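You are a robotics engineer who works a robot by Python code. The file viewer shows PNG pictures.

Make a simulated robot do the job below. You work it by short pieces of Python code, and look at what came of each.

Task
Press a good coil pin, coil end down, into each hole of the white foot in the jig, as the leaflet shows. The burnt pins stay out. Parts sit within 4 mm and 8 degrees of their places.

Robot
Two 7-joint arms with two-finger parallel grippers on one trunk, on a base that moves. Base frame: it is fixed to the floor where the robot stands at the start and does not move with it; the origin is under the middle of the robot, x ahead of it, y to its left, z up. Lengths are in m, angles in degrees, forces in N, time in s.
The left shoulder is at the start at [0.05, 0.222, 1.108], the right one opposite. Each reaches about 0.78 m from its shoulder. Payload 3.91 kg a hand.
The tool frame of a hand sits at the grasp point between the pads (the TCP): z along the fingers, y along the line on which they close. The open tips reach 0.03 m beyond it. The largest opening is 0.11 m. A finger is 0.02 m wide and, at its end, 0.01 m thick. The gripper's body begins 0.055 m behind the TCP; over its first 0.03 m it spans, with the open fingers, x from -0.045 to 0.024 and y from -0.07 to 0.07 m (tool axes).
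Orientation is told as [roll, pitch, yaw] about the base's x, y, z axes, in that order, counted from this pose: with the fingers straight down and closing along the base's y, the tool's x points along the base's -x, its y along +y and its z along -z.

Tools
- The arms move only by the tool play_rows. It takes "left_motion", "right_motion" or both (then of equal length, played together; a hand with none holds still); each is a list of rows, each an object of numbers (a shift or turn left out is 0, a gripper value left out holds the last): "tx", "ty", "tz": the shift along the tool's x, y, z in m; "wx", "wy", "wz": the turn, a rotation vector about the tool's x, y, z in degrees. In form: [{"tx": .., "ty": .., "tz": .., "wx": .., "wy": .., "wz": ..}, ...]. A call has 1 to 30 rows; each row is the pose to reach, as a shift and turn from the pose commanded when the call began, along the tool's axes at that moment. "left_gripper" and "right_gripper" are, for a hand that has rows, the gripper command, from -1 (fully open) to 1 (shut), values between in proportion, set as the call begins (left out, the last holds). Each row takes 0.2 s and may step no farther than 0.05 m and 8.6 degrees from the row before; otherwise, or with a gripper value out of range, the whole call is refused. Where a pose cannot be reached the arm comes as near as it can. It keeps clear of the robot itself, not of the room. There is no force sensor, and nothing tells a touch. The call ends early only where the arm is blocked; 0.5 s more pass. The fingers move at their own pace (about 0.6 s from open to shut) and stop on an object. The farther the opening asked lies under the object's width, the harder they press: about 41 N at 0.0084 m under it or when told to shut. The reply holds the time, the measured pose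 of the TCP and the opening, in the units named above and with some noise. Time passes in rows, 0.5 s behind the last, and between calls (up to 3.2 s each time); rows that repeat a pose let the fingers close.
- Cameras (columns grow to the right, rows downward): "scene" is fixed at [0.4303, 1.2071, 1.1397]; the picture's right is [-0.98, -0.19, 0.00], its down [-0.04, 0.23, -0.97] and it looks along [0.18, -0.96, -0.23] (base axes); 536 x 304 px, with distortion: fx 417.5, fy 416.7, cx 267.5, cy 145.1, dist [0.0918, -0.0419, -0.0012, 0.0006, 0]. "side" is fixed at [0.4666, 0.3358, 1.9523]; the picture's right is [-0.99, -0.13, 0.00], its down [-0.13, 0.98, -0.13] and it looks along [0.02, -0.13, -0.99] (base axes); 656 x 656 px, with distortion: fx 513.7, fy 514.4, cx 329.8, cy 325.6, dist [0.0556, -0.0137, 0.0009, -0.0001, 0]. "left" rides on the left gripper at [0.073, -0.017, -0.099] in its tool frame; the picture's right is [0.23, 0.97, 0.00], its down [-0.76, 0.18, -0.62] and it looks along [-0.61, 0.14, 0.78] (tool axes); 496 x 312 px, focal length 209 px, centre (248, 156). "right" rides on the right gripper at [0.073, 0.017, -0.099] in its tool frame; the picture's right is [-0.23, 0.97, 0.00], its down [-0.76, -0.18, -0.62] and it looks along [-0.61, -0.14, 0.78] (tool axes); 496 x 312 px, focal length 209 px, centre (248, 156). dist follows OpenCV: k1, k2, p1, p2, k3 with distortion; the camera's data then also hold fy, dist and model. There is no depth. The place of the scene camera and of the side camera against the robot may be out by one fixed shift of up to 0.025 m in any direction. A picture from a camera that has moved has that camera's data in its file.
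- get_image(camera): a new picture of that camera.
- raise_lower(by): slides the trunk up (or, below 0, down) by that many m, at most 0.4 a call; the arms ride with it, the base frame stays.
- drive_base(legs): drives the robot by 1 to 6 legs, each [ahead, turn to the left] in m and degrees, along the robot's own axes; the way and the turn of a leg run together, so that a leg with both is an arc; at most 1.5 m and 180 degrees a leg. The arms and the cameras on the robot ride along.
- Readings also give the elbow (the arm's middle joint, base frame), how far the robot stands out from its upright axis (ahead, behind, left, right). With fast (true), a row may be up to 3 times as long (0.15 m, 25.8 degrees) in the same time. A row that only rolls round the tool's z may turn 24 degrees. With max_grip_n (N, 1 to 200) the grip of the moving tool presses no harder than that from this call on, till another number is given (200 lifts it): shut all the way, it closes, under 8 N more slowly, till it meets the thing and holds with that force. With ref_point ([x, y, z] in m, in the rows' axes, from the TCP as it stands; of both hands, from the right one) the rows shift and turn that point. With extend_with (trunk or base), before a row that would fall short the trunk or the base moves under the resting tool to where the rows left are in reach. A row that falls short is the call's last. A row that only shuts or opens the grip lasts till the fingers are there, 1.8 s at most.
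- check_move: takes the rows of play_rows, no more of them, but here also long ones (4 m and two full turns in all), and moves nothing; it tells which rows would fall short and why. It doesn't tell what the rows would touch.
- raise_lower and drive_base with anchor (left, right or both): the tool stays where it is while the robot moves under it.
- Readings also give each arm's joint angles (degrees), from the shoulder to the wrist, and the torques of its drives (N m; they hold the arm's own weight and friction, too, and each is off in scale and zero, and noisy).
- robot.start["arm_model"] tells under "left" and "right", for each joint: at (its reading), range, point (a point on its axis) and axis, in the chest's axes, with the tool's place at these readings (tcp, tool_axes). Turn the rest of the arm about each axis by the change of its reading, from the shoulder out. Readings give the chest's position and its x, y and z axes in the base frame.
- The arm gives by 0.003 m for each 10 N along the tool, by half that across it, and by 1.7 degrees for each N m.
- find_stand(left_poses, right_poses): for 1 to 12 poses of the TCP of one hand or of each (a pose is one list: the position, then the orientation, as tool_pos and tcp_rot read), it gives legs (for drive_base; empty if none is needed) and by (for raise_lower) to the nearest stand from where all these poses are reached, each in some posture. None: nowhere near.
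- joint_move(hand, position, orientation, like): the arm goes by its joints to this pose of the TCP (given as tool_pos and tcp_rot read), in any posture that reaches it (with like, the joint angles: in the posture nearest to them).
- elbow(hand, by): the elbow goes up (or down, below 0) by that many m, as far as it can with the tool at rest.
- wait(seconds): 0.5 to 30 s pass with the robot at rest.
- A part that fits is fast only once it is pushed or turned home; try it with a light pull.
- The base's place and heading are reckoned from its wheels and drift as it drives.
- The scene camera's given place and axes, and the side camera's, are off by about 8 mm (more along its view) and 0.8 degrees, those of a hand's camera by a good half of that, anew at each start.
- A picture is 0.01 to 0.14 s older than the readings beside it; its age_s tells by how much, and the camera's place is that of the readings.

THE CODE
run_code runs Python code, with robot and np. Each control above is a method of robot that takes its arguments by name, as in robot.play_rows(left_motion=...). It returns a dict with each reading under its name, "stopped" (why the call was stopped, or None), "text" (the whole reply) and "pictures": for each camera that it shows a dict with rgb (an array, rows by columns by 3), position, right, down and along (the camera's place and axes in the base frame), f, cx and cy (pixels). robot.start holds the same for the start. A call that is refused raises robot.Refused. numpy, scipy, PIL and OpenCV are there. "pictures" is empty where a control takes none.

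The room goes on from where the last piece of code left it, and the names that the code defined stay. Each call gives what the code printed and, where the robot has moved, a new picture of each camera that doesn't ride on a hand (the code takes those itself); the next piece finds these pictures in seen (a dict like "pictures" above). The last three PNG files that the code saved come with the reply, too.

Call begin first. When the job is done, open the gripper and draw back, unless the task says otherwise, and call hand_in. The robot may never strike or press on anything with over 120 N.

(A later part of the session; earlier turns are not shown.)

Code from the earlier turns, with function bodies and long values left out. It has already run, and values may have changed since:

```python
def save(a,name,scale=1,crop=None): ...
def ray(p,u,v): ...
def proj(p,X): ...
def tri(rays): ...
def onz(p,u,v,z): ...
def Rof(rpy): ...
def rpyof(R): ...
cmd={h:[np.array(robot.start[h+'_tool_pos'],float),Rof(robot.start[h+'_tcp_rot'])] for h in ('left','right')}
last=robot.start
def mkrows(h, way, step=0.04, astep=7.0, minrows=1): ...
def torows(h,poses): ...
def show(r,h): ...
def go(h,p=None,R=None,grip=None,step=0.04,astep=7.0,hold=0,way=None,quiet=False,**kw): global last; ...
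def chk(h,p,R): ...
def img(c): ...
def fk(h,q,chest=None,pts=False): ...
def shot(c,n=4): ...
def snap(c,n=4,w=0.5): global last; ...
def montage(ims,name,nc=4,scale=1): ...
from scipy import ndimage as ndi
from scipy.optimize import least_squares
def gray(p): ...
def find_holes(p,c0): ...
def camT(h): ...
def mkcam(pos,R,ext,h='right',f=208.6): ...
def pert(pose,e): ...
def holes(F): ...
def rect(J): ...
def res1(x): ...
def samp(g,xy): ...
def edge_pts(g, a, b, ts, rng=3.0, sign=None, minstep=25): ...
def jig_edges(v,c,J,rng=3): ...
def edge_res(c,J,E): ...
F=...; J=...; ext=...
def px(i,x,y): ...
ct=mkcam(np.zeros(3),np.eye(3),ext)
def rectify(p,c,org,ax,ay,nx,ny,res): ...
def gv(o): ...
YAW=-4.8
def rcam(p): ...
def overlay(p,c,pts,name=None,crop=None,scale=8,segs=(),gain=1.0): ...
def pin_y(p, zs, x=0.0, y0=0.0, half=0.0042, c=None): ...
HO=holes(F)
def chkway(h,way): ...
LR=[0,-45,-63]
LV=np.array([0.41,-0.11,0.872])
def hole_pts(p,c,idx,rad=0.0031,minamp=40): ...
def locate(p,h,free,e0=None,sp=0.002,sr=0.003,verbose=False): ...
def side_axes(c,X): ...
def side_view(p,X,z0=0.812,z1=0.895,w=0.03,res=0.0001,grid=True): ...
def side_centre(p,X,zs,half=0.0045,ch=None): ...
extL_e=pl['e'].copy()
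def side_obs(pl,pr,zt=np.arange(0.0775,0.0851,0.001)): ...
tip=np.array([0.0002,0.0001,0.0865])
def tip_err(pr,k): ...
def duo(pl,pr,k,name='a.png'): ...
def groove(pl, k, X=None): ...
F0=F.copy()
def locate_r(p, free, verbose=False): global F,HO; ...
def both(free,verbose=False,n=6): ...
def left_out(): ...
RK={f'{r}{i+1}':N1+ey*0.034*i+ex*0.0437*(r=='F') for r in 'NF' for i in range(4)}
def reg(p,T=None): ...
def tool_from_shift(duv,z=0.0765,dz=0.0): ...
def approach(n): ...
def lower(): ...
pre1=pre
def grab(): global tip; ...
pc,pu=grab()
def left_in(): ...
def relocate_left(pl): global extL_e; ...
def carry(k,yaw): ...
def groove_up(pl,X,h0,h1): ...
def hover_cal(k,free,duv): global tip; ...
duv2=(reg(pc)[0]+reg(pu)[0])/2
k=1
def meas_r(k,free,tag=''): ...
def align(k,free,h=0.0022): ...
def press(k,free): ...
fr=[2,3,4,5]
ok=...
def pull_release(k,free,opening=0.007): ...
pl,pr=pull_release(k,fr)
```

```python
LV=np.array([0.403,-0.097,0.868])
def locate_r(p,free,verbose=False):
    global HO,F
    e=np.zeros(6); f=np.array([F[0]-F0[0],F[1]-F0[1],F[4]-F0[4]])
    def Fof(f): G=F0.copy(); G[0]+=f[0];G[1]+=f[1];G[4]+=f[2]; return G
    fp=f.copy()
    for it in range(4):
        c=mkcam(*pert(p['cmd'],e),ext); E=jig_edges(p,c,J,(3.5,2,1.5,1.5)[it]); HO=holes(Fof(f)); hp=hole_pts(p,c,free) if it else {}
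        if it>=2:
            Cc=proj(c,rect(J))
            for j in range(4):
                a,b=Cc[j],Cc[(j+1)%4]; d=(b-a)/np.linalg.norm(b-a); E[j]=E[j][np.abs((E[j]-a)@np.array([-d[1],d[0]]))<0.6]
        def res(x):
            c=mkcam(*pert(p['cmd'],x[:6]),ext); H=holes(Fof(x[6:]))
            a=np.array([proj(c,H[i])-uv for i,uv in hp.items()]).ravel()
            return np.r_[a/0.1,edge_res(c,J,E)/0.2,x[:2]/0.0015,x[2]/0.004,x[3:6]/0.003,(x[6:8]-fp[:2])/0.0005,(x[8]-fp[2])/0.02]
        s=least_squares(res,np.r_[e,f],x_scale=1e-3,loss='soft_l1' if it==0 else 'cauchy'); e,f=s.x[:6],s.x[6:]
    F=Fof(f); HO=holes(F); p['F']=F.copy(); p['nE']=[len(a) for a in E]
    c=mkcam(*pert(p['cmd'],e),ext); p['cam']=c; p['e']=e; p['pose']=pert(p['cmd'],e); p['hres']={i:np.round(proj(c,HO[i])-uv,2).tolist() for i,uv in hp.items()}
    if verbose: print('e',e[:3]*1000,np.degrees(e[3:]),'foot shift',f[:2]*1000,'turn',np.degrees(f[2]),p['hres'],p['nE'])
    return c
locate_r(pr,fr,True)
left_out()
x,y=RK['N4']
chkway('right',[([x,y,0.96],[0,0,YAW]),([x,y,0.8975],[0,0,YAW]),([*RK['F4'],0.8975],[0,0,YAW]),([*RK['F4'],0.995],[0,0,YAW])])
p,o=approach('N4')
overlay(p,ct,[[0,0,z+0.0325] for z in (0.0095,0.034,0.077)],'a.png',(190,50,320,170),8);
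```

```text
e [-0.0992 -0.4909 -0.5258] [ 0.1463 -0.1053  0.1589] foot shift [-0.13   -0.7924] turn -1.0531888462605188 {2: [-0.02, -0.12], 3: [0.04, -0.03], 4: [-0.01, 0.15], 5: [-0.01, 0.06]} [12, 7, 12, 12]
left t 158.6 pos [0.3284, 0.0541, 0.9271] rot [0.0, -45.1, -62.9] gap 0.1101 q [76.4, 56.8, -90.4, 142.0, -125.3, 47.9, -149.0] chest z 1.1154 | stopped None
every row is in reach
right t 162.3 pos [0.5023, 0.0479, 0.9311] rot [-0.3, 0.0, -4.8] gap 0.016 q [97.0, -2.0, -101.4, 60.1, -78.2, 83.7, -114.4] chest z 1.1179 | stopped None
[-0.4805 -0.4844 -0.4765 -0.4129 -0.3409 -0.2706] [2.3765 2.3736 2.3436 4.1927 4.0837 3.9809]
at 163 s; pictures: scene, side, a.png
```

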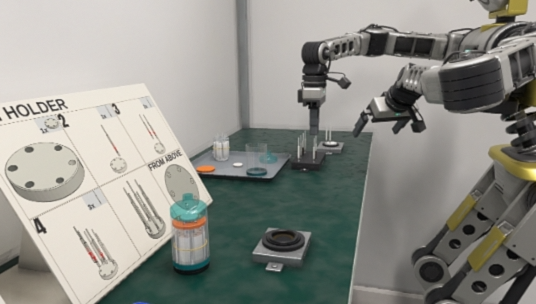

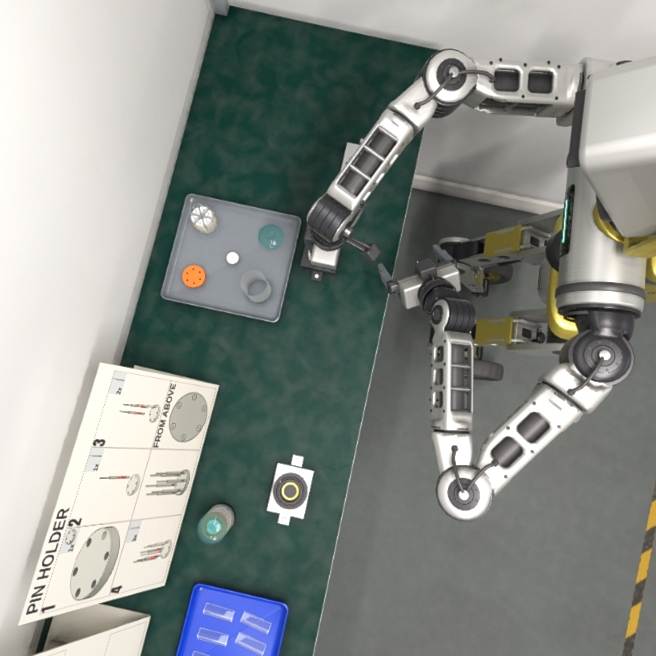

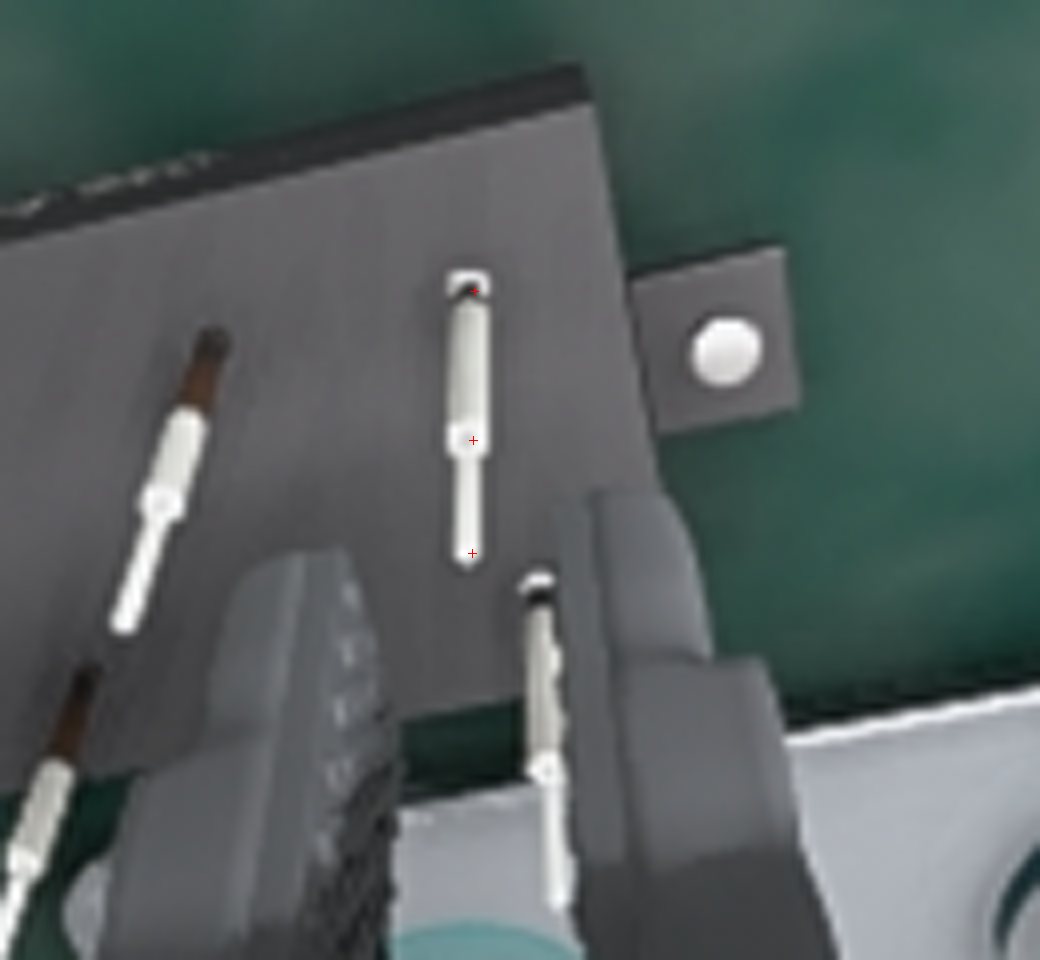

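```python
def pick():
    pre=lower(); pc,pu=grab()
    print('lifted y',pin_y(pu,[0.055,0.06,0.063])[:,1]); d2,rm=reg(pu); print('lifted reg',d2,rm,tool_from_shift(d2)*1000)
    montage([overlay(a,ct,[[0,0,z] for z in (0.077,)],None,(220,70,280,150),8) for a in (pre,pc,pu)],'a.png',3)
    return (reg(pc)[0]+d2)/2
duv=pick()
```

```text
[0.5019 0.0492 0.8975] y [-2.36 -2.36 -2.4  -2.38 -2.39 -2.36 -2.26 -2.17] reg [-2.9182 -0.1471] 12.6 [ 1.0031 -2.5158 86.5   ]
[0.5007 0.0474 0.8975] y [1.45 1.46 1.44 1.47 1.47 1.49 1.5  1.55] reg [1.3999 0.7894] 10.7 [-0.6873  0.9877 86.5   ]
[0.5015 0.0485 0.8975] y [-0.11 -0.13 -0.12 -0.03 -0.    0.05  0.18  0.23] reg [-0.2923  0.5013] 9.9 [-0.095  -0.4041 86.5   ]
right t 168.5 pos [0.5012, 0.0472, 0.8986] rot [-0.2, -0.1, -4.8] gap 0.0005 q [93.7, -2.2, -103.0, 60.1, -80.1, 80.7, -114.1] chest z 1.1179 | stopped None
closed reg [0.0949 0.2179] 9.709016328118913 [ 0.085  -0.0137 86.5   ]
right t 171.7 pos [0.501, 0.0476, 0.948] rot [-0.2, -0.1, -5.0] gap 0.0005 q [98.4, -1.8, -100.1, 60.2, -77.7, 85.4, -114.4] chest z 1.1179 | stopped None
lifted y [0.2133 0.1842 0.203 ]
lifted reg [0.0213 0.074 ] 19.890673896238884 [ 0.2292 -0.047  86.5   ]
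at 172 s; pictures: scene, side, a.png
```

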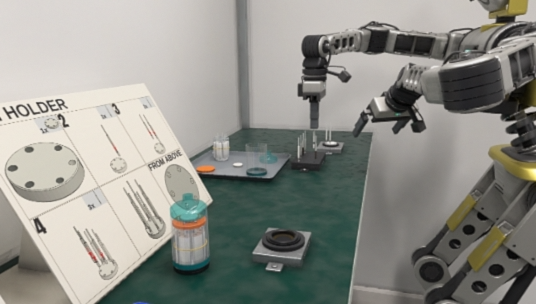

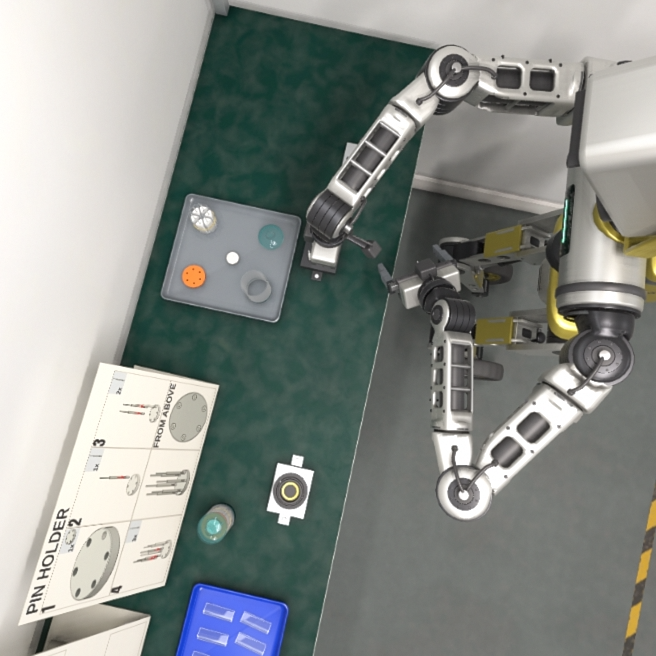

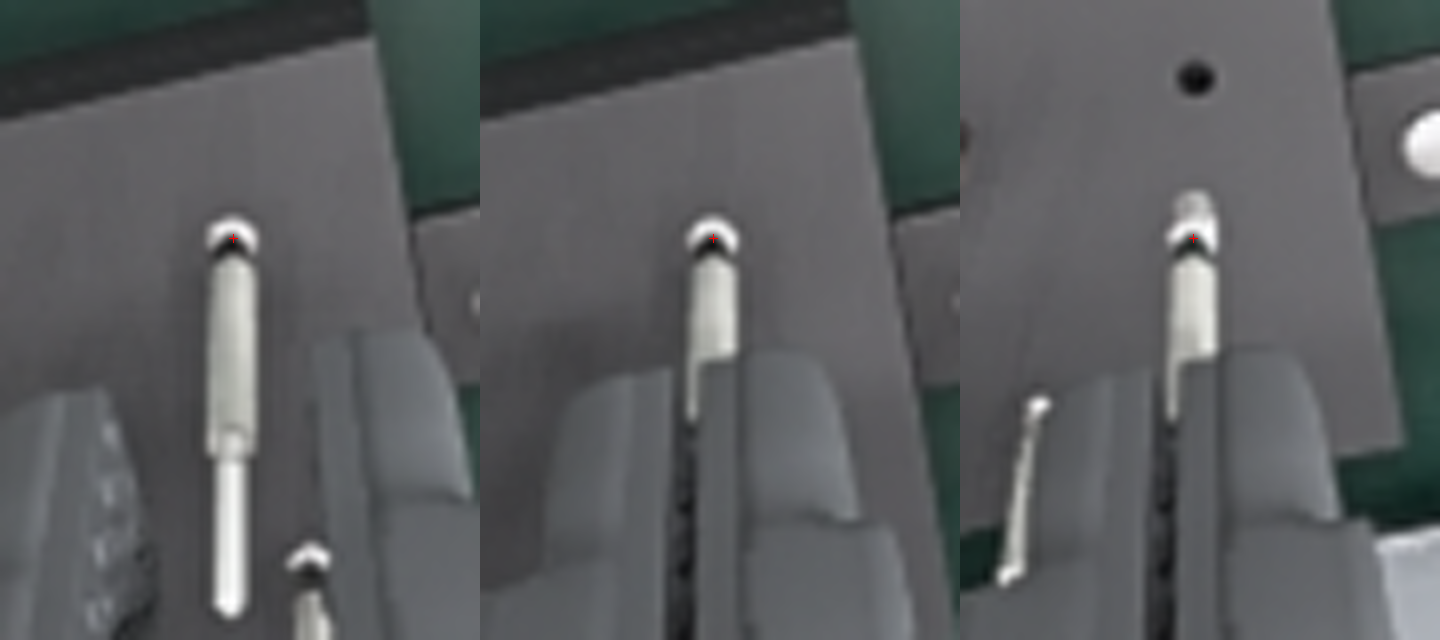

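```python
k=2; fr=[3,4,5]
carry(k,10)
left_in()
go('right',np.r_[HO[k,:2],0.926],step=0.004)
pl,pr=hover_cal(k,[2,3,4,5],duv); print(pr['nE'],pr['e'][:3]*1000)
duo(pl,pr,k)
```

```text
right t 177.2 pos [0.45, -0.1818, 0.9355] rot [0.1, -0.1, 9.8] gap 0.0005 q [100.6, 43.4, -102.0, 101.5, -83.4, 83.8, -132.8] chest z 1.1162 | stopped None
left t 178.3 pos [0.3616, -0.0094, 0.9114] rot [0.0, -44.9, -62.9] gap 0.1101 q [74.5, 40.0, -89.9, 130.2, -130.0, 51.2, -144.0] chest z 1.1162 | stopped None
left t 179.8 pos [0.4034, -0.0975, 0.8707] rot [0.0, -45.0, -63.0] gap 0.1101 q [70.9, 20.8, -91.7, 109.2, -133.9, 48.6, -144.4] chest z 1.1162 | stopped None
right t 180.7 pos [0.448, -0.1826, 0.9265] rot [0.1, -0.2, 9.8] gap 0.0005 q [99.7, 43.4, -102.4, 101.8, -84.4, 82.8, -132.4] chest z 1.1162 | stopped None
left inliers 40 [ 0.1984 -3.0384  1.0455] [-0.1104 -0.2265  0.5922]
tip-hole [-0.8506  0.5118 16.0224] groove 33.92241837738425 dz 0.5000000000000282 foot [ 0.0179 -0.5515] -0.9796273279803226 {2: [-0.0, -0.03], 3: [0.08, 0.02], 4: [-0.14, 0.08], 5: [-0.01, -0.05]}
tip [-0.0555 -0.0801 87.    ]
side offs [[ 0.5552  0.5173  0.352   0.1087  0.27   -0.4908]
 [ 3.2884  3.0102  2.7618  3.2392  1.0612  6.4259]]
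[12, 10, 12, 12] [-0.6234  0.3964 -0.0699]
at 181 s; pictures: scene, side, a.png
```

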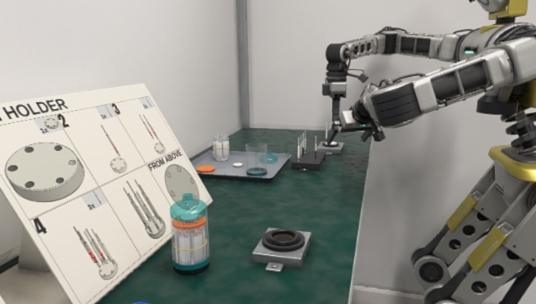

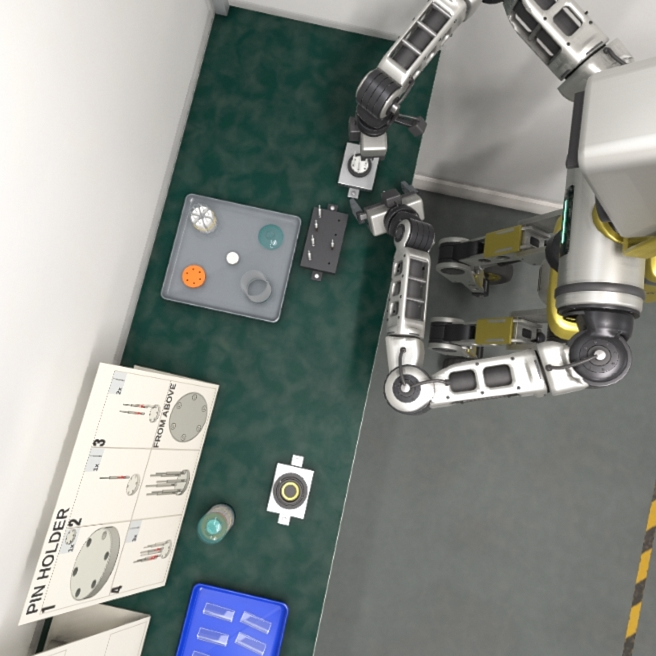

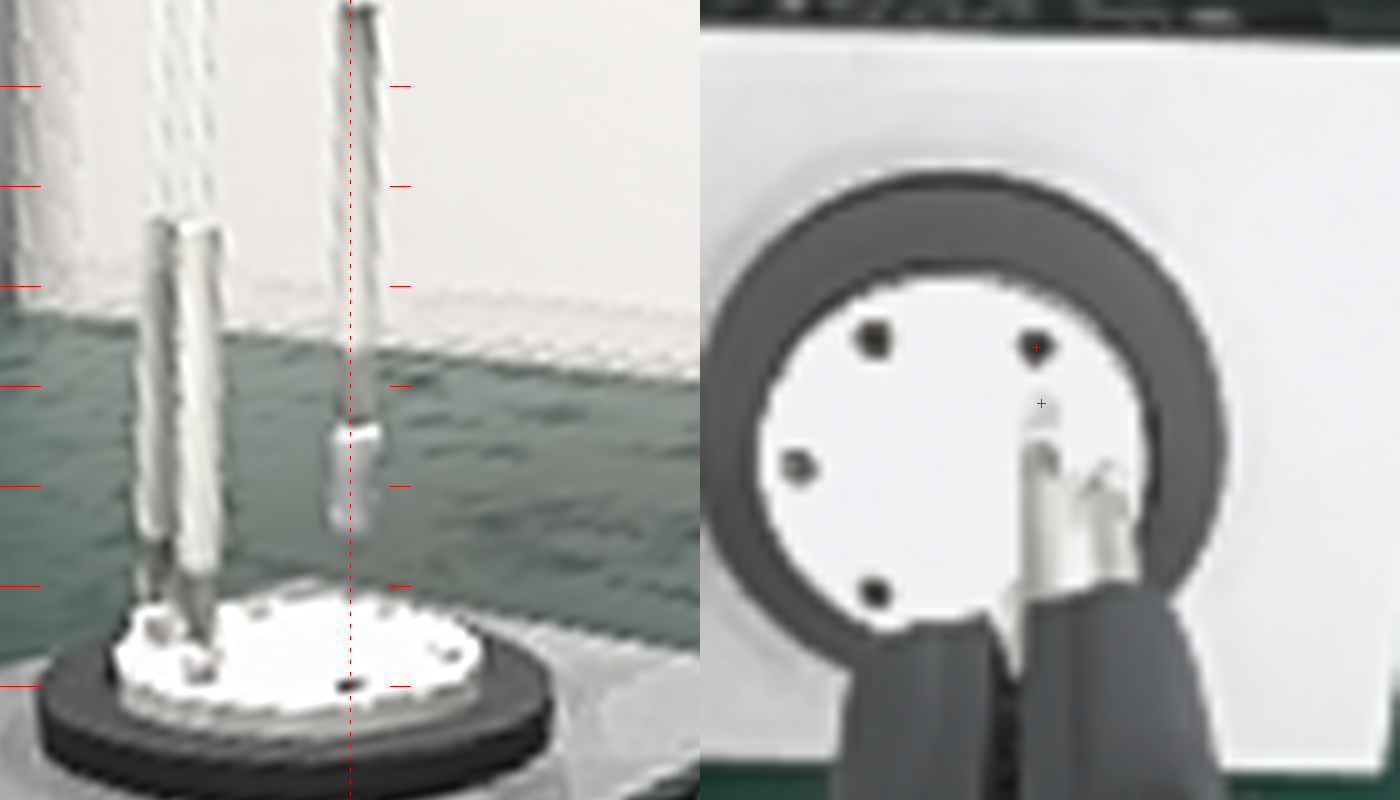

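```python
def press(k,free):
    for i in range(22):
        go('right',cmd['right'][0]-[0,0,0.0012],quiet=True)
        if last['stopped']: return False
        pr,e=meas_r(k,free,'press'); lag=pr['e'][2]
        if e[2]>0.0005 and np.linalg.norm(e[:2])>0.0006:
            go('right',cmd['right'][0]-np.r_[e[:2]*0.6,0],hold=1,quiet=True); pr,e=meas_r(k,free,'trim ')
        if lag>0.006: return e[2]<-0.006
        if lag>0.004 and e[2]>-0.0015: return False
    return False
ok=align(k,fr,0.0035)
if ok: ok=press(k,fr)
print(ok)
pl,pr=both(fr); print(groove(pl,k)); duo(pl,pr,k)
```

```text
hover cmd [ 0.4494 -0.181   0.926 ] tip-hole [-0.58  0.44 15.55] lag -0.05 foot [ 0.   -0.51] -1.0 tq 11.33
align cmd [ 0.45   -0.1814  0.914 ] tip-hole [ 0.04 -0.61  3.78] lag 0.23 foot [-0.08 -0.58] -0.9 tq 11.48
align cmd [ 0.4499 -0.181   0.914 ] tip-hole [-0.12  0.26  3.88] lag 0.34 foot [-0.05 -0.47] -0.7 tq 11.12
press cmd [ 0.4499 -0.181   0.9128] tip-hole [0.32 0.49 2.3 ] lag -0.04 foot [-0.01 -0.48] -0.7 tq 11.33
press cmd [ 0.4499 -0.181   0.9116] tip-hole [-0.17  0.04  1.43] lag 0.28 foot [ 0.53 -0.13] -0.1 tq 11.27
press cmd [ 0.4499 -0.181   0.9104] tip-hole [-0.16 -0.03  0.49] lag 0.55 foot [0.57 0.07] -0.3 tq 10.94
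press cmd [ 0.4499 -0.181   0.9092] tip-hole [ 0.11 -0.11 -0.74] lag 0.51 foot [ 0.55 -0.25] 0.4 tq 10.94
press cmd [ 0.4499 -0.181   0.908 ] tip-hole [ 0.1  -0.1  -1.44] lag 1.02 foot [ 0.49 -0.11] 0.1 tq 10.47
press cmd [ 0.4499 -0.181   0.9068] tip-hole [ 0.12 -0.12 -1.74] lag 1.92 foot [0.45 0.02] -0.1 tq 10.15
press cmd [ 0.4499 -0.181   0.9056] tip-hole [-0.07 -0.05 -2.5 ] lag 2.35 foot [ 0.55 -0.17] -0.6 tq 9.83
press cmd [ 0.4499 -0.181   0.9044] tip-hole [ 0.11 -0.08 -2.99] lag 3.06 foot [ 0.44 -0.07] -0.5 tq 9.46
press cmd [ 0.4499 -0.181   0.9032] tip-hole [ 0.17 -0.1  -3.99] lag 3.26 foot [0.46 0.16] -0.7 tq 9.01
press cmd [ 0.4499 -0.181   0.902 ] tip-hole [ 0.03 -0.02 -5.57] lag 2.88 foot [0.58 0.02] -1.1 tq 9.43
press cmd [ 0.4499 -0.181   0.9008] tip-hole [-0.06 -0.14 -6.96] lag 2.69 foot [ 0.57 -0.18] -1.2 tq 9.27
press cmd [ 0.4499 -0.181   0.8996] tip-hole [-0.12  0.01 -7.11] lag 3.74 foot [ 0.67 -0.33] -1.1 tq 9.19
press cmd [ 0.4499 -0.181   0.8984] tip-hole [-0.02  0.04 -7.5 ] lag 4.55 foot [ 0.64 -0.21] -0.8 tq 8.04
press cmd [ 0.4499 -0.181   0.8972] tip-hole [-0.03  0.05 -7.66] lag 5.6 foot [ 0.65 -0.19] -0.9 tq 7.17
press cmd [ 0.4499 -0.181   0.896 ] tip-hole [ 0.04  0.09 -7.71] lag 6.74 foot [ 0.61 -0.14] -0.7 tq 6.41
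True
(np.float64(3.2), np.float64(10.3))
at 199 s; pictures: scene, side, a.png
```

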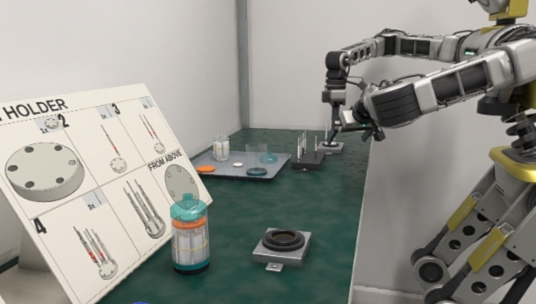

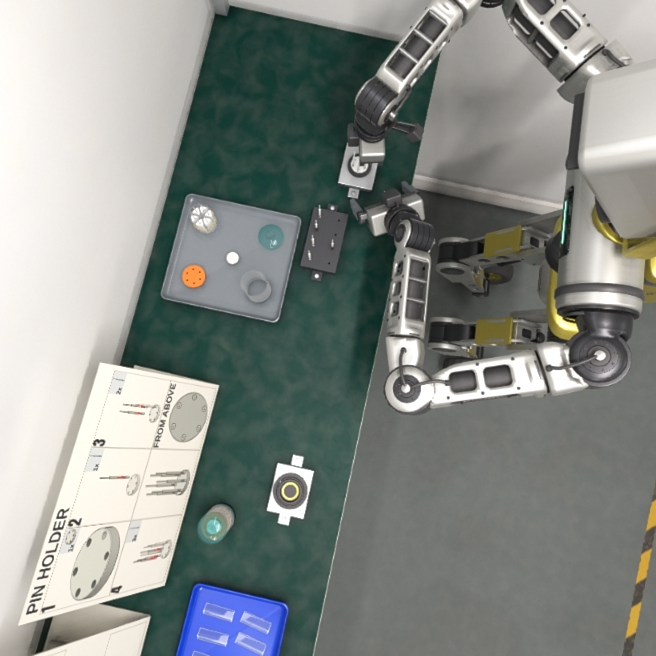

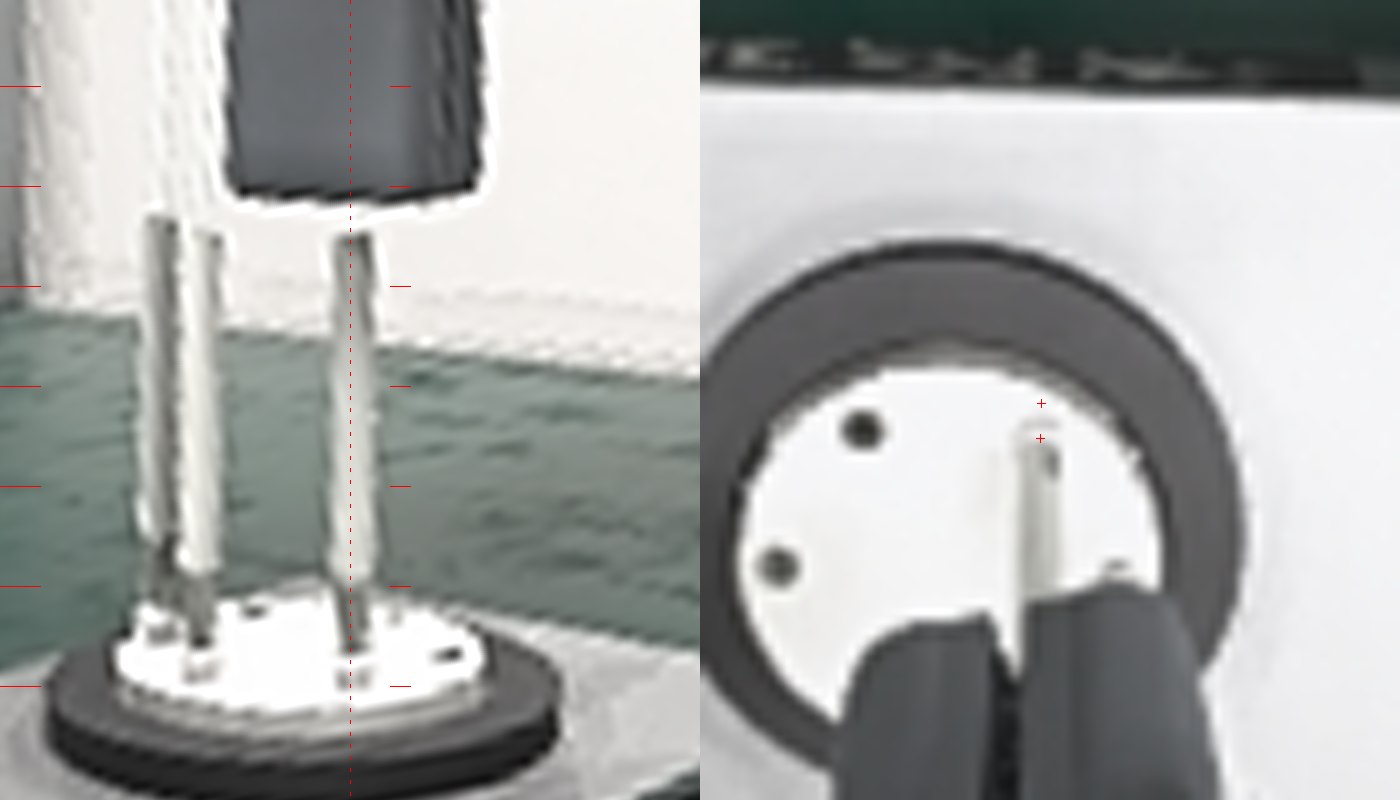

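```python
pl,pr=pull_release(k,[3,4])
locate_r(pr,[3,4,5],True)
```

```text
home  cmd [ 0.4499 -0.181   0.896 ] tip-hole [ 0.05  0.12 -7.71] lag 6.75 foot [ 0.61 -0.14] -0.7 tq 6.5
down  cmd [ 0.4499 -0.181   0.9024] tip-hole [ 0.34 -0.01 -7.31] lag 0.69 foot [ 0.05 -0.53] -2.4 tq 11.18
right t 205.9 pos [0.4501, -0.1817, 0.9049] rot [0.2, -0.2, 9.8] gap 0.0074 q [98.8, 42.9, -105.1, 101.4, -85.4, 79.6, -132.5] chest z 1.1121 | stopped None
right t 207.6 pos [0.4503, -0.1812, 0.9378] rot [0.3, -0.2, 9.8] gap 0.0074 q [102.0, 43.2, -102.7, 101.4, -82.3, 83.7, -133.0] chest z 1.1121 | stopped None
groove (np.float64(3.4), np.float64(10.7)) (np.float64(5.3), np.float64(13.0)) (np.float64(4.0), np.float64(11.4))
e [0.1759 0.3683 0.233 ] [ 0.1323 -0.0517 -0.1687] foot shift [ 0.1032 -0.4219] turn -3.2055678413983673 {3: [-0.01, 0.04], 4: [-0.03, -0.12], 5: [0.04, 0.01]} [12, 9, 12, 12]
at 208 s; pictures: scene, side, a.png, b.png
```

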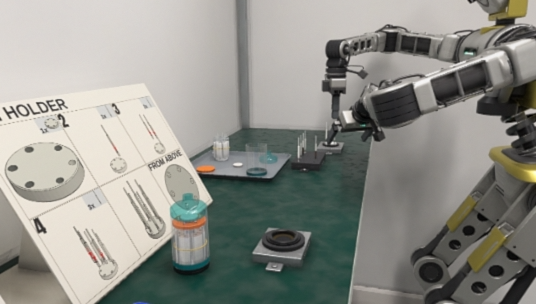

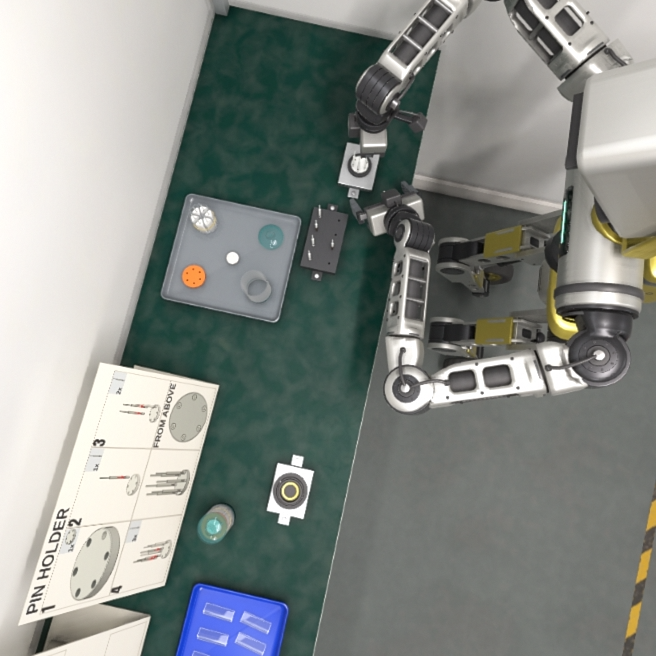

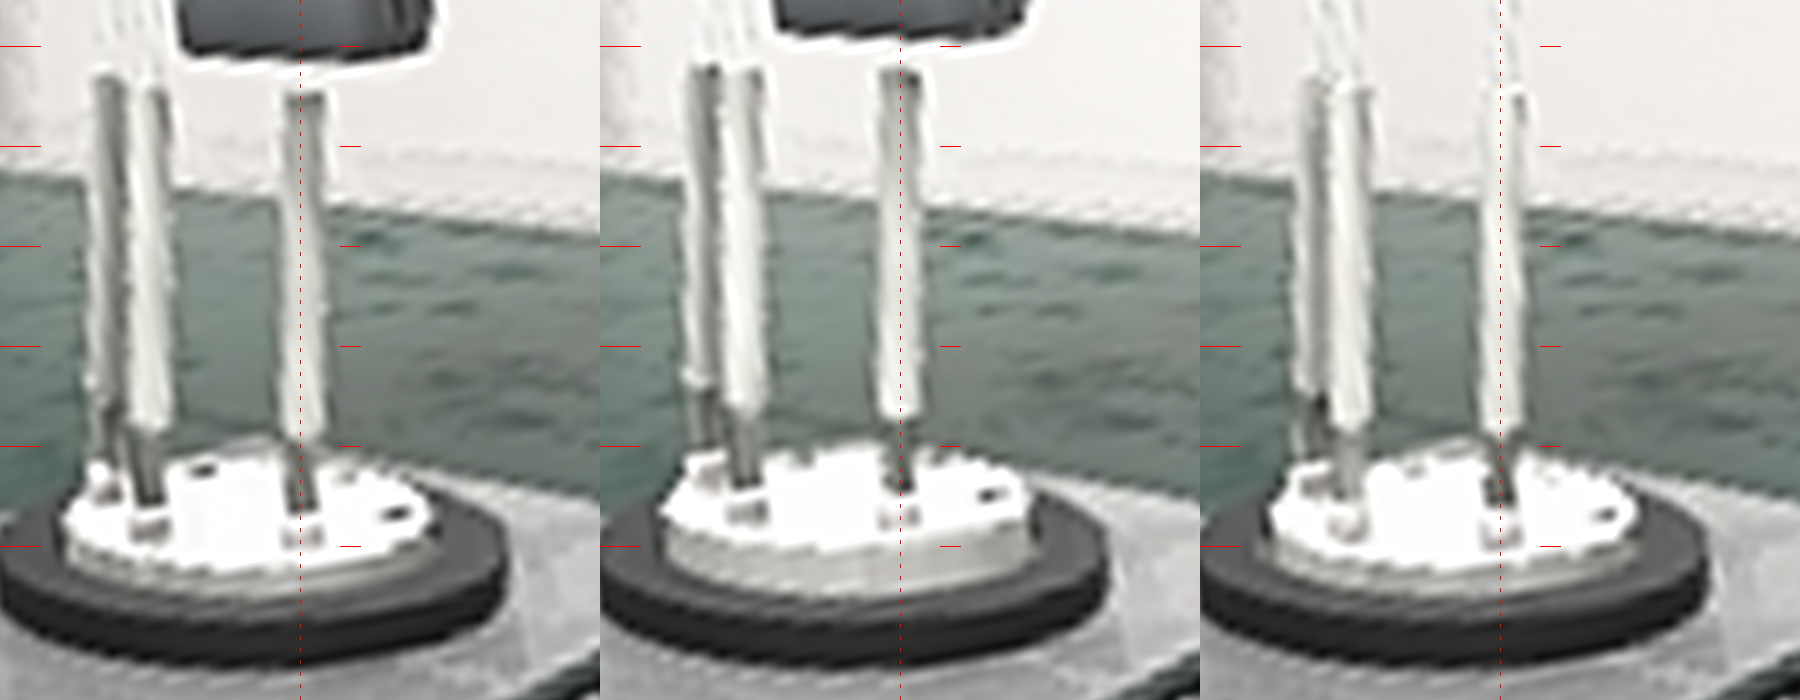

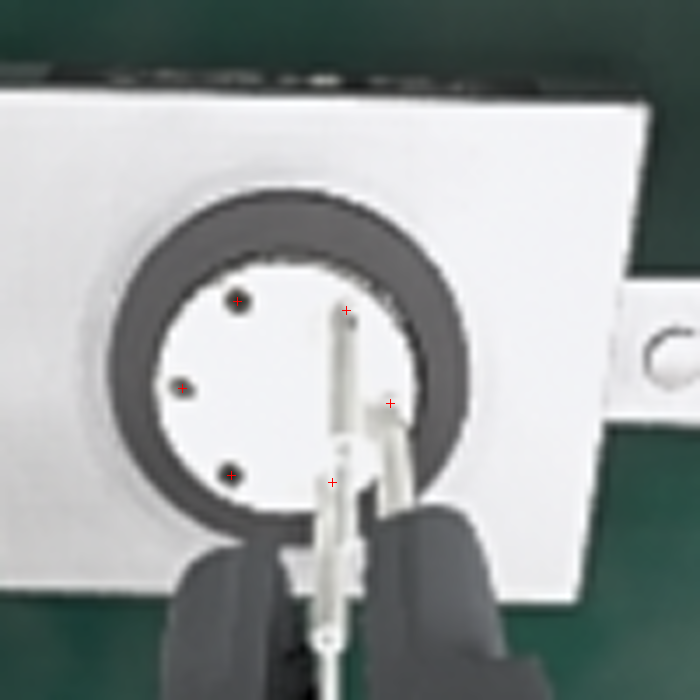

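```python
left_out()
p,o=approach('F1')
overlay(p,ct,[[0,0,z+0.0325] for z in (0.0095,0.034,0.077)],'b.png',(190,50,320,170),6)
assert abs(np.nanmedian(o[:,1]))<2
def lower():
    go('right',np.r_[cmd['right'][0][:2],0.8975],step=0.008,quiet=True)
    for it in range(5):
        p=snap('right'); o=pin_y(p,[0.015,0.02,0.025,0.04,0.045,0.05,0.055,0.06]); dy=np.nanmedian(o[:,1])/1000; duv,rm=reg(p,pre1); t=tool_from_shift(duv)
        print(cmd['right'][0],'y',np.round(o[:,1],2),'reg',duv,round(rm,1),t*1000)
        if abs(dy)<0.0005 and abs(t[0])<0.001: break
        go('right',cmd['right'][0]+cmd['right'][1]@np.array([t[0]*0.7*(abs(t[0])>0.0006),dy*0.55,0]),quiet=True,hold=1)
    assert abs(dy)<0.001
    return p
duv=pick()
```

```text
left t 210.0 pos [0.3313, 0.0546, 0.9282] rot [0.1, -45.1, -63.1] gap 0.1101 q [76.1, 56.7, -89.1, 141.8, -124.1, 48.4, -149.8] chest z 1.1121 | stopped None
right t 213.1 pos [0.5365, -0.0568, 0.9294] rot [-0.2, -0.2, -4.6] gap 0.0161 q [97.4, 12.8, -101.5, 65.7, -79.6, 84.1, -123.7] chest z 1.1123 | stopped None
[-0.3314 -0.3313 -0.3112 -0.288  -0.2549 -0.1914] [2.2514 2.2686 2.2592 4.184  4.178  4.0833]
[ 0.5363 -0.0563  0.8975] y [-0.35 -0.34 -0.33 -0.4  -0.41 -0.37 -0.33 -0.3 ] reg [-0.8249  1.1014] 13.1 [-0.5336 -0.9862 86.5   ]
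right t 217.2 pos [0.5351, -0.0578, 0.8976] rot [-0.2, -0.2, -4.6] gap 0.0006 q [94.2, 12.7, -102.8, 65.6, -81.6, 81.0, -123.5] chest z 1.1123 | stopped None
closed reg [0.0977 0.6592] 8.037976768475255 [-0.3142 -0.1024 86.5   ]
right t 220.4 pos [0.5377, -0.0586, 0.9487] rot [-0.2, -0.2, -4.6] gap 0.0006 q [99.8, 12.8, -101.9, 65.5, -77.6, 85.3, -124.2] chest z 1.1116 | stopped None
lifted y [0.1716 0.2324 0.278 ]
lifted reg [0.0328 0.6216] 24.276715223418844 [-0.2674 -0.1503 86.5   ]
at 221 s; pictures: scene, side, b.png, a.png
```

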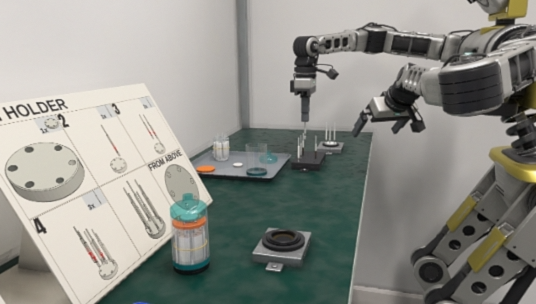

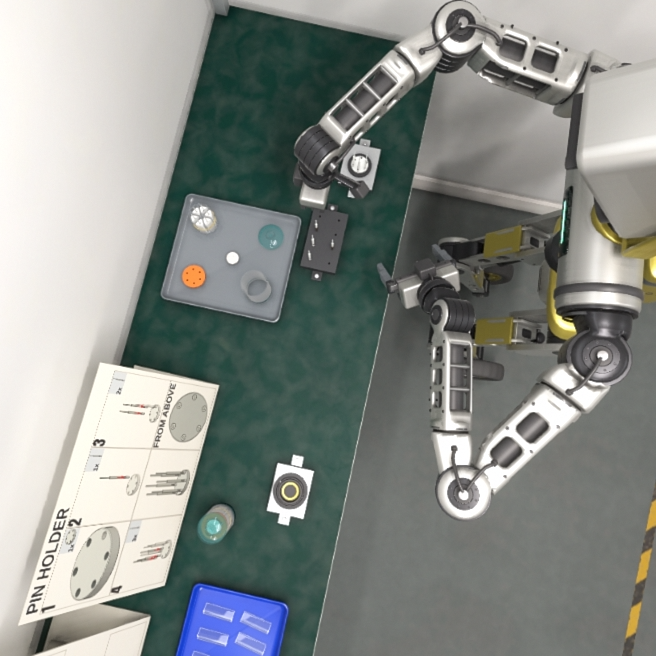

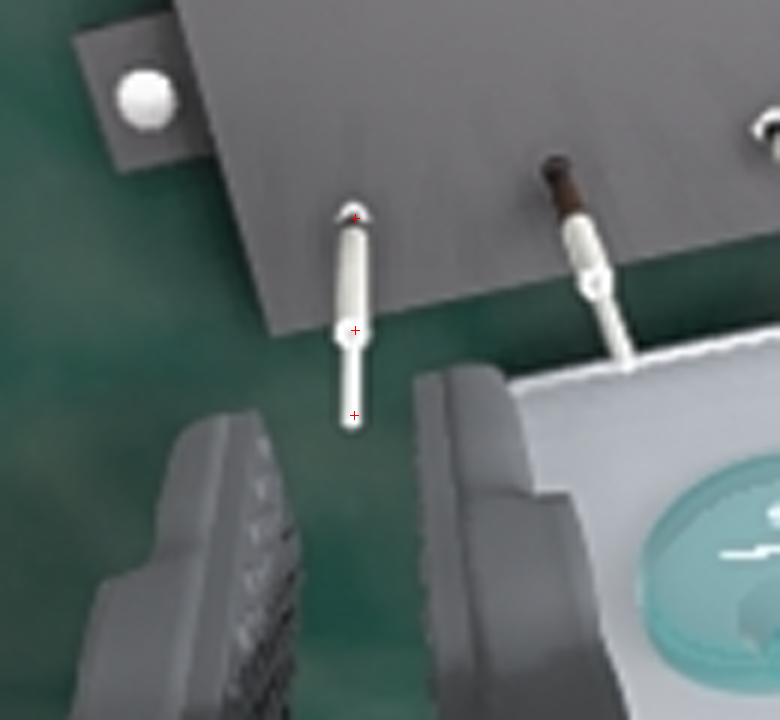

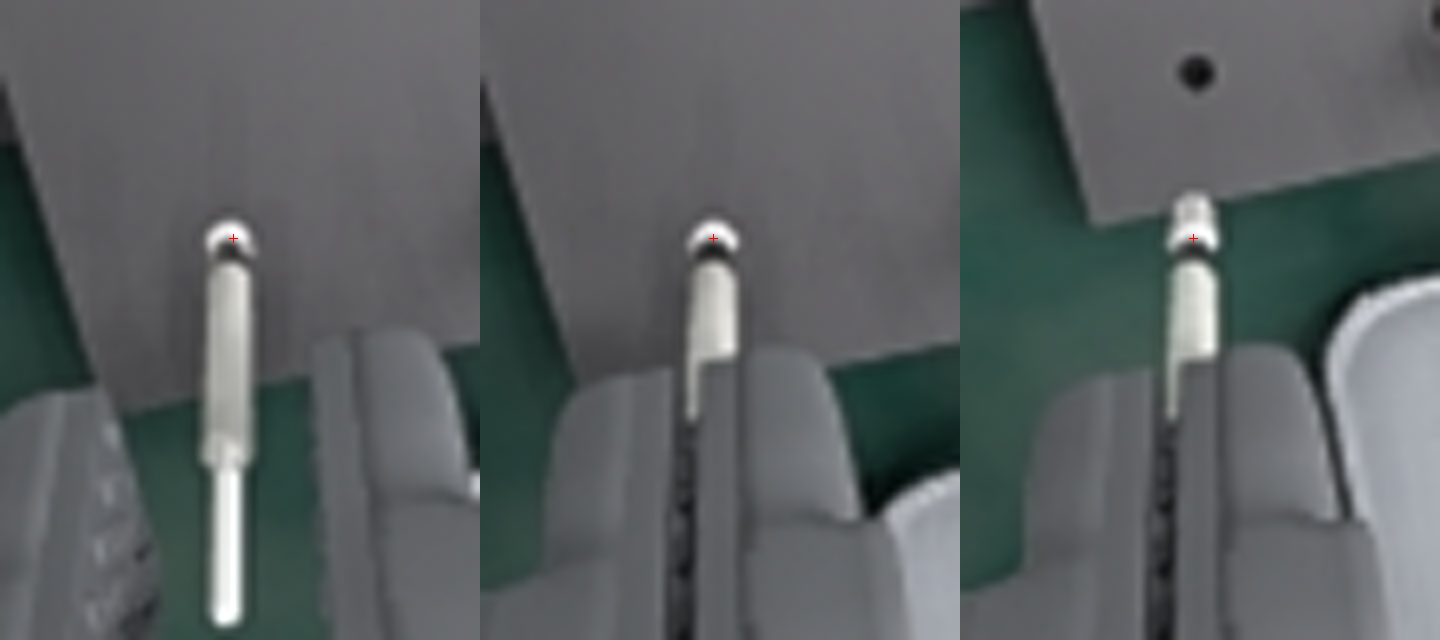

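```python
k=3
carry(k,-105)
left_in()
go('right',np.r_[HO[k,:2],0.928],step=0.004)
pl,pr=hover_cal(k,[3,4],duv); print(pr['nE'],pr['e'][:3]*1000)
duo(pl,pr,k)
RC=rect(J); overlay(pr,pr['cam'],list(HO),'b.png',(170,20,330,180),6,[(RC[j],RC[(j+1)%4]) for j in range(4)]);
```

```text
right t 227.7 pos [0.4465, -0.1968, 0.9358] rot [-0.1, 0.1, -104.9] gap 0.0006 q [109.3, 44.0, -112.9, 102.3, -78.2, 78.4, -20.7] chest z 1.1124 | stopped None
left t 228.8 pos [0.3626, -0.0112, 0.9122] rot [0.2, -45.0, -62.8] gap 0.1101 q [74.2, 39.7, -88.8, 130.1, -129.4, 52.0, -144.5] chest z 1.1124 | stopped None
left t 230.2 pos [0.4042, -0.0946, 0.8689] rot [0.1, -44.8, -62.9] gap 0.1101 q [70.6, 21.4, -91.0, 109.6, -133.5, 49.2, -145.1] chest z 1.1125 | stopped None
right t 230.9 pos [0.4482, -0.1966, 0.9281] rot [0.0, 0.1, -104.9] gap 0.0006 q [108.5, 43.9, -113.1, 102.2, -78.9, 77.6, -20.6] chest z 1.1124 | stopped None
left inliers 39 [ 0.7425 -0.5353  0.6591] [-0.0548 -0.1326  0.412 ]
tip-hole [-0.4455 -0.2787 18.5356] groove 38.53555582489127 dz -1.6000000000001846 foot [-0.0512 -0.462 ] -3.115308384359862 {3: [-0.03, -0.01], 4: [0.03, 0.01]}
tip [ 0.3938  0.0337 84.9   ]
side offs [[-0.1371 -0.2579 -0.1502 -0.0606 -0.132  -0.5396]
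 [ 4.0515  3.5606  3.8988  3.9825  7.3787  6.8345]]
[6, 11, 7, 11] [-0.4018 -0.1868  0.4441]
at 231 s; pictures: scene, side, a.png, b.png
```

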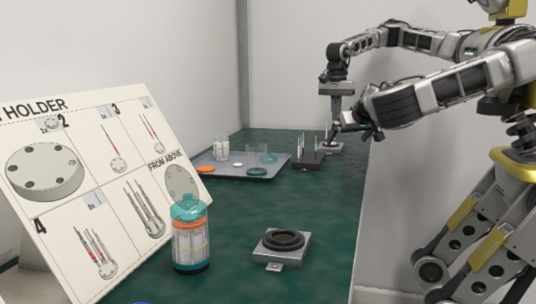

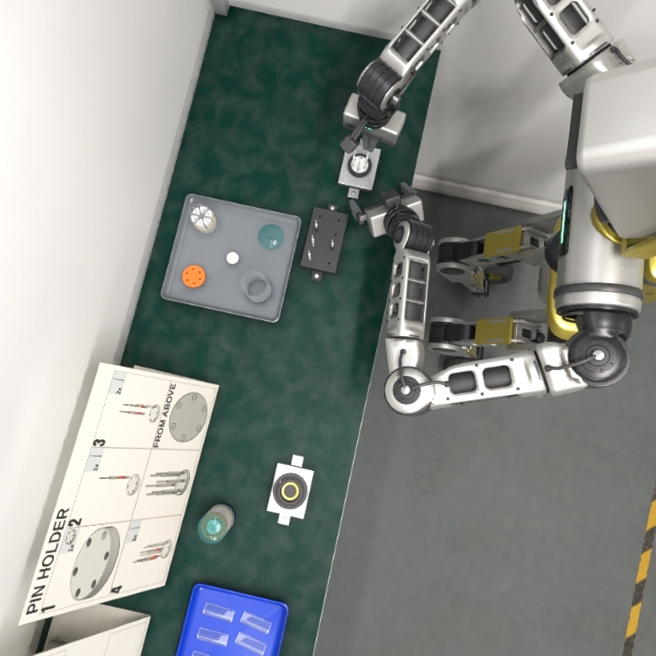

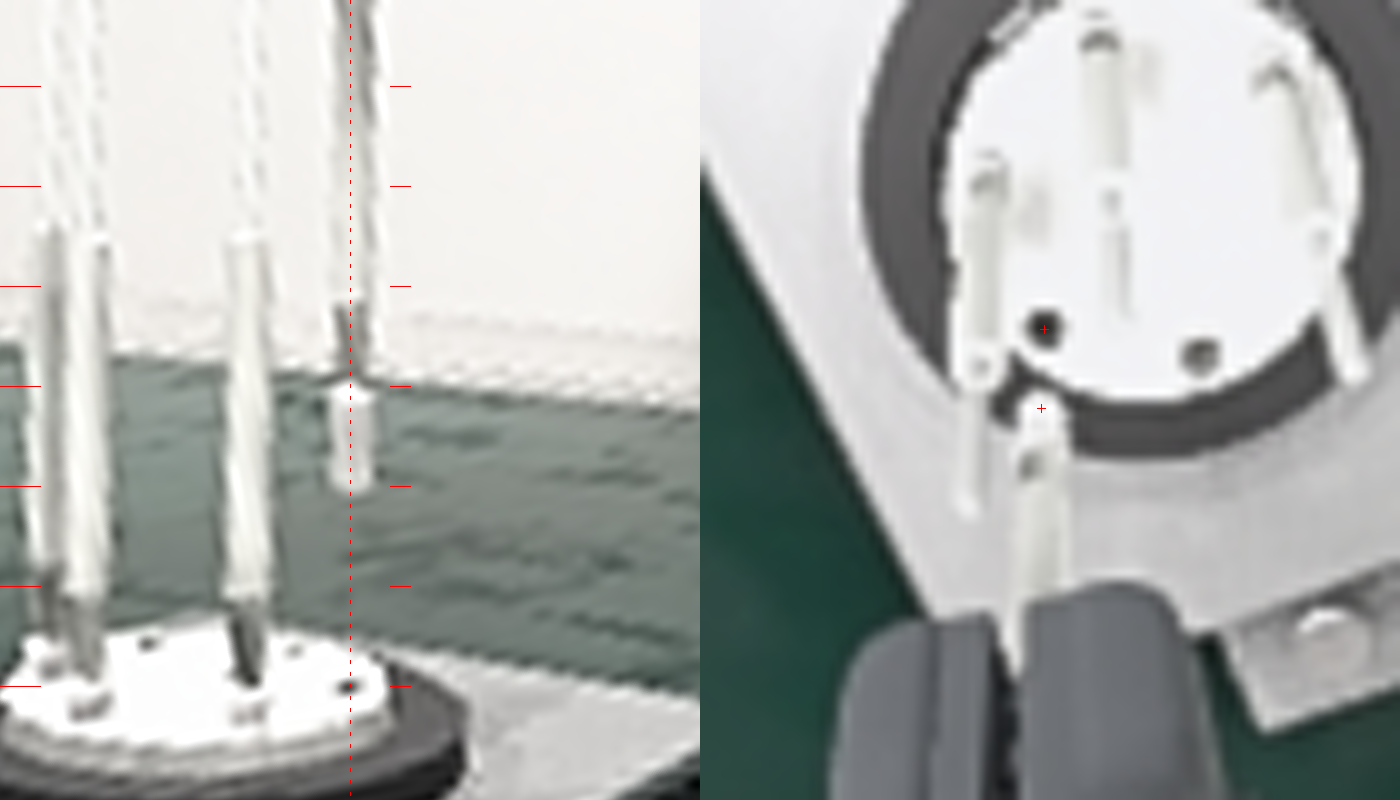

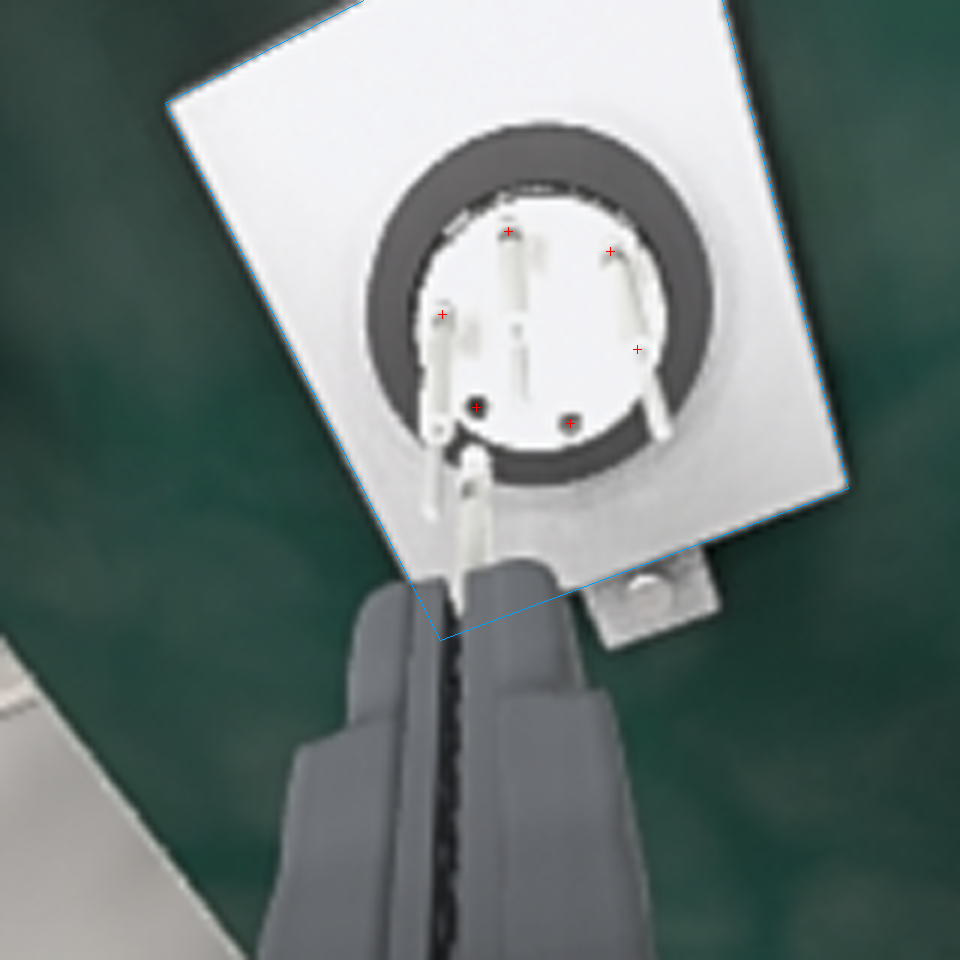

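```python
tip=tool_from_shift(duv,dz=-0.0012); print(tip*1000)
def align(k,free,h=0.0035):
    pr,e=meas_r(k,free+[k],'hover')
    go('right',cmd['right'][0]-e+[0,0,h],step=0.003,quiet=True)
    for it in range(8):
        pr,e=meas_r(k,free,'align')
        if np.linalg.norm(e[:2])<0.00035: return True
        go('right',cmd['right'][0]-np.r_[e[:2]*0.6,0],hold=1,quiet=True)
    return False
fr=[4]
ok=align(k,fr,0.0035)
if ok: ok=press(k,fr)
print(ok)
pl,pr=both(fr); print(groove(pl,k)); duo(pl,pr,k)
```

```text
[ 0.2227 -0.0063 85.3   ]
hover cmd [ 0.4478 -0.1957  0.928 ] tip-hole [-0.2   0.19 19.76] lag 0.46 foot [-0.05 -0.47] -3.1 tq 11.06
align cmd [ 0.448  -0.1959  0.9117] tip-hole [-0.09  0.41  3.08] lag 0.04 foot [-0.19 -0.44] -3.3 tq 11.12
align cmd [ 0.448  -0.1962  0.9117] tip-hole [ 0.08 -0.48  3.13] lag 0.09 foot [-0.13 -0.55] -3.2 tq 11.1
align cmd [ 0.448  -0.1959  0.9117] tip-hole [-0.13  0.33  3.03] lag -0.01 foot [-0.17 -0.41] -3.3 tq 11.04
align cmd [ 0.448  -0.1961  0.9117] tip-hole [-0.1   0.34  3.09] lag 0.05 foot [-0.17 -0.41] -3.3 tq 11.1
align cmd [ 0.4481 -0.1963  0.9117] tip-hole [-0.1   0.31  3.13] lag 0.09 foot [-0.18 -0.37] -3.3 tq 11.14
press cmd [ 0.4481 -0.1963  0.9105] tip-hole [-0.18  0.31  2.12] lag 0.29 foot [-0.08 -0.34] -3.2 tq 11.1
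press cmd [ 0.4481 -0.1963  0.9093] tip-hole [ 0.04 -0.09  1.06] lag 0.43 foot [-0.13 -0.35] -3.2 tq 10.99
press cmd [ 0.4481 -0.1963  0.9081] tip-hole [ 0.08 -0.   -0.28] lag 0.29 foot [-0.18 -0.33] -3.3 tq 10.36
press cmd [ 0.4481 -0.1963  0.9069] tip-hole [ 0.15 -0.09 -0.9 ] lag 0.86 foot [-0.22 -0.18] -3.4 tq 9.78
press cmd [ 0.4481 -0.1963  0.9057] tip-hole [ 0.19  0.02 -2.11] lag 0.85 foot [-0.24 -0.17] -3.4 tq 9.33
press cmd [ 0.4481 -0.1963  0.9045] tip-hole [ 0.19  0.05 -2.08] lag 2.08 foot [-0.24 -0.09] -3.4 tq 9.32
press cmd [ 0.4481 -0.1963  0.9033] tip-hole [ 0.22 -0.02 -3.25] lag 2.11 foot [-0.14 -0.03] -3.3 tq 8.74
press cmd [ 0.4481 -0.1963  0.9021] tip-hole [ 0.23 -0.02 -5.16] lag 1.4 foot [-0.17 -0.02] -3.4 tq 9.1
press cmd [ 0.4481 -0.1963  0.9009] tip-hole [ 0.19  0.18 -6.01] lag 1.76 foot [-0.19 -0.12] -3.4 tq 9.01
press cmd [ 0.4481 -0.1963  0.8997] tip-hole [ 0.11  0.05 -7.  ] lag 1.96 foot [-0.19 -0.04] -3.4 tq 9.0
press cmd [ 0.4481 -0.1963  0.8985] tip-hole [ 0.12 -0.03 -7.09] lag 3.08 foot [-0.17 -0.14] -3.3 tq 8.04
press cmd [ 0.4481 -0.1963  0.8973] tip-hole [ 0.09 -0.02 -7.1 ] lag 4.27 foot [-0.17 -0.2 ] -3.3 tq 7.53
press cmd [ 0.4481 -0.1963  0.8961] tip-hole [ 0.1  -0.03 -7.13] lag 5.43 foot [-0.18 -0.18] -3.3 tq 6.65
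press cmd [ 0.4481 -0.1963  0.8949] tip-hole [ 0.15 -0.08 -7.21] lag 6.55 foot [-0.18 -0.11] -3.4 tq 5.37
True
(np.float64(3.0), np.float64(10.7))
at 258 s; pictures: scene, side, a.png
```

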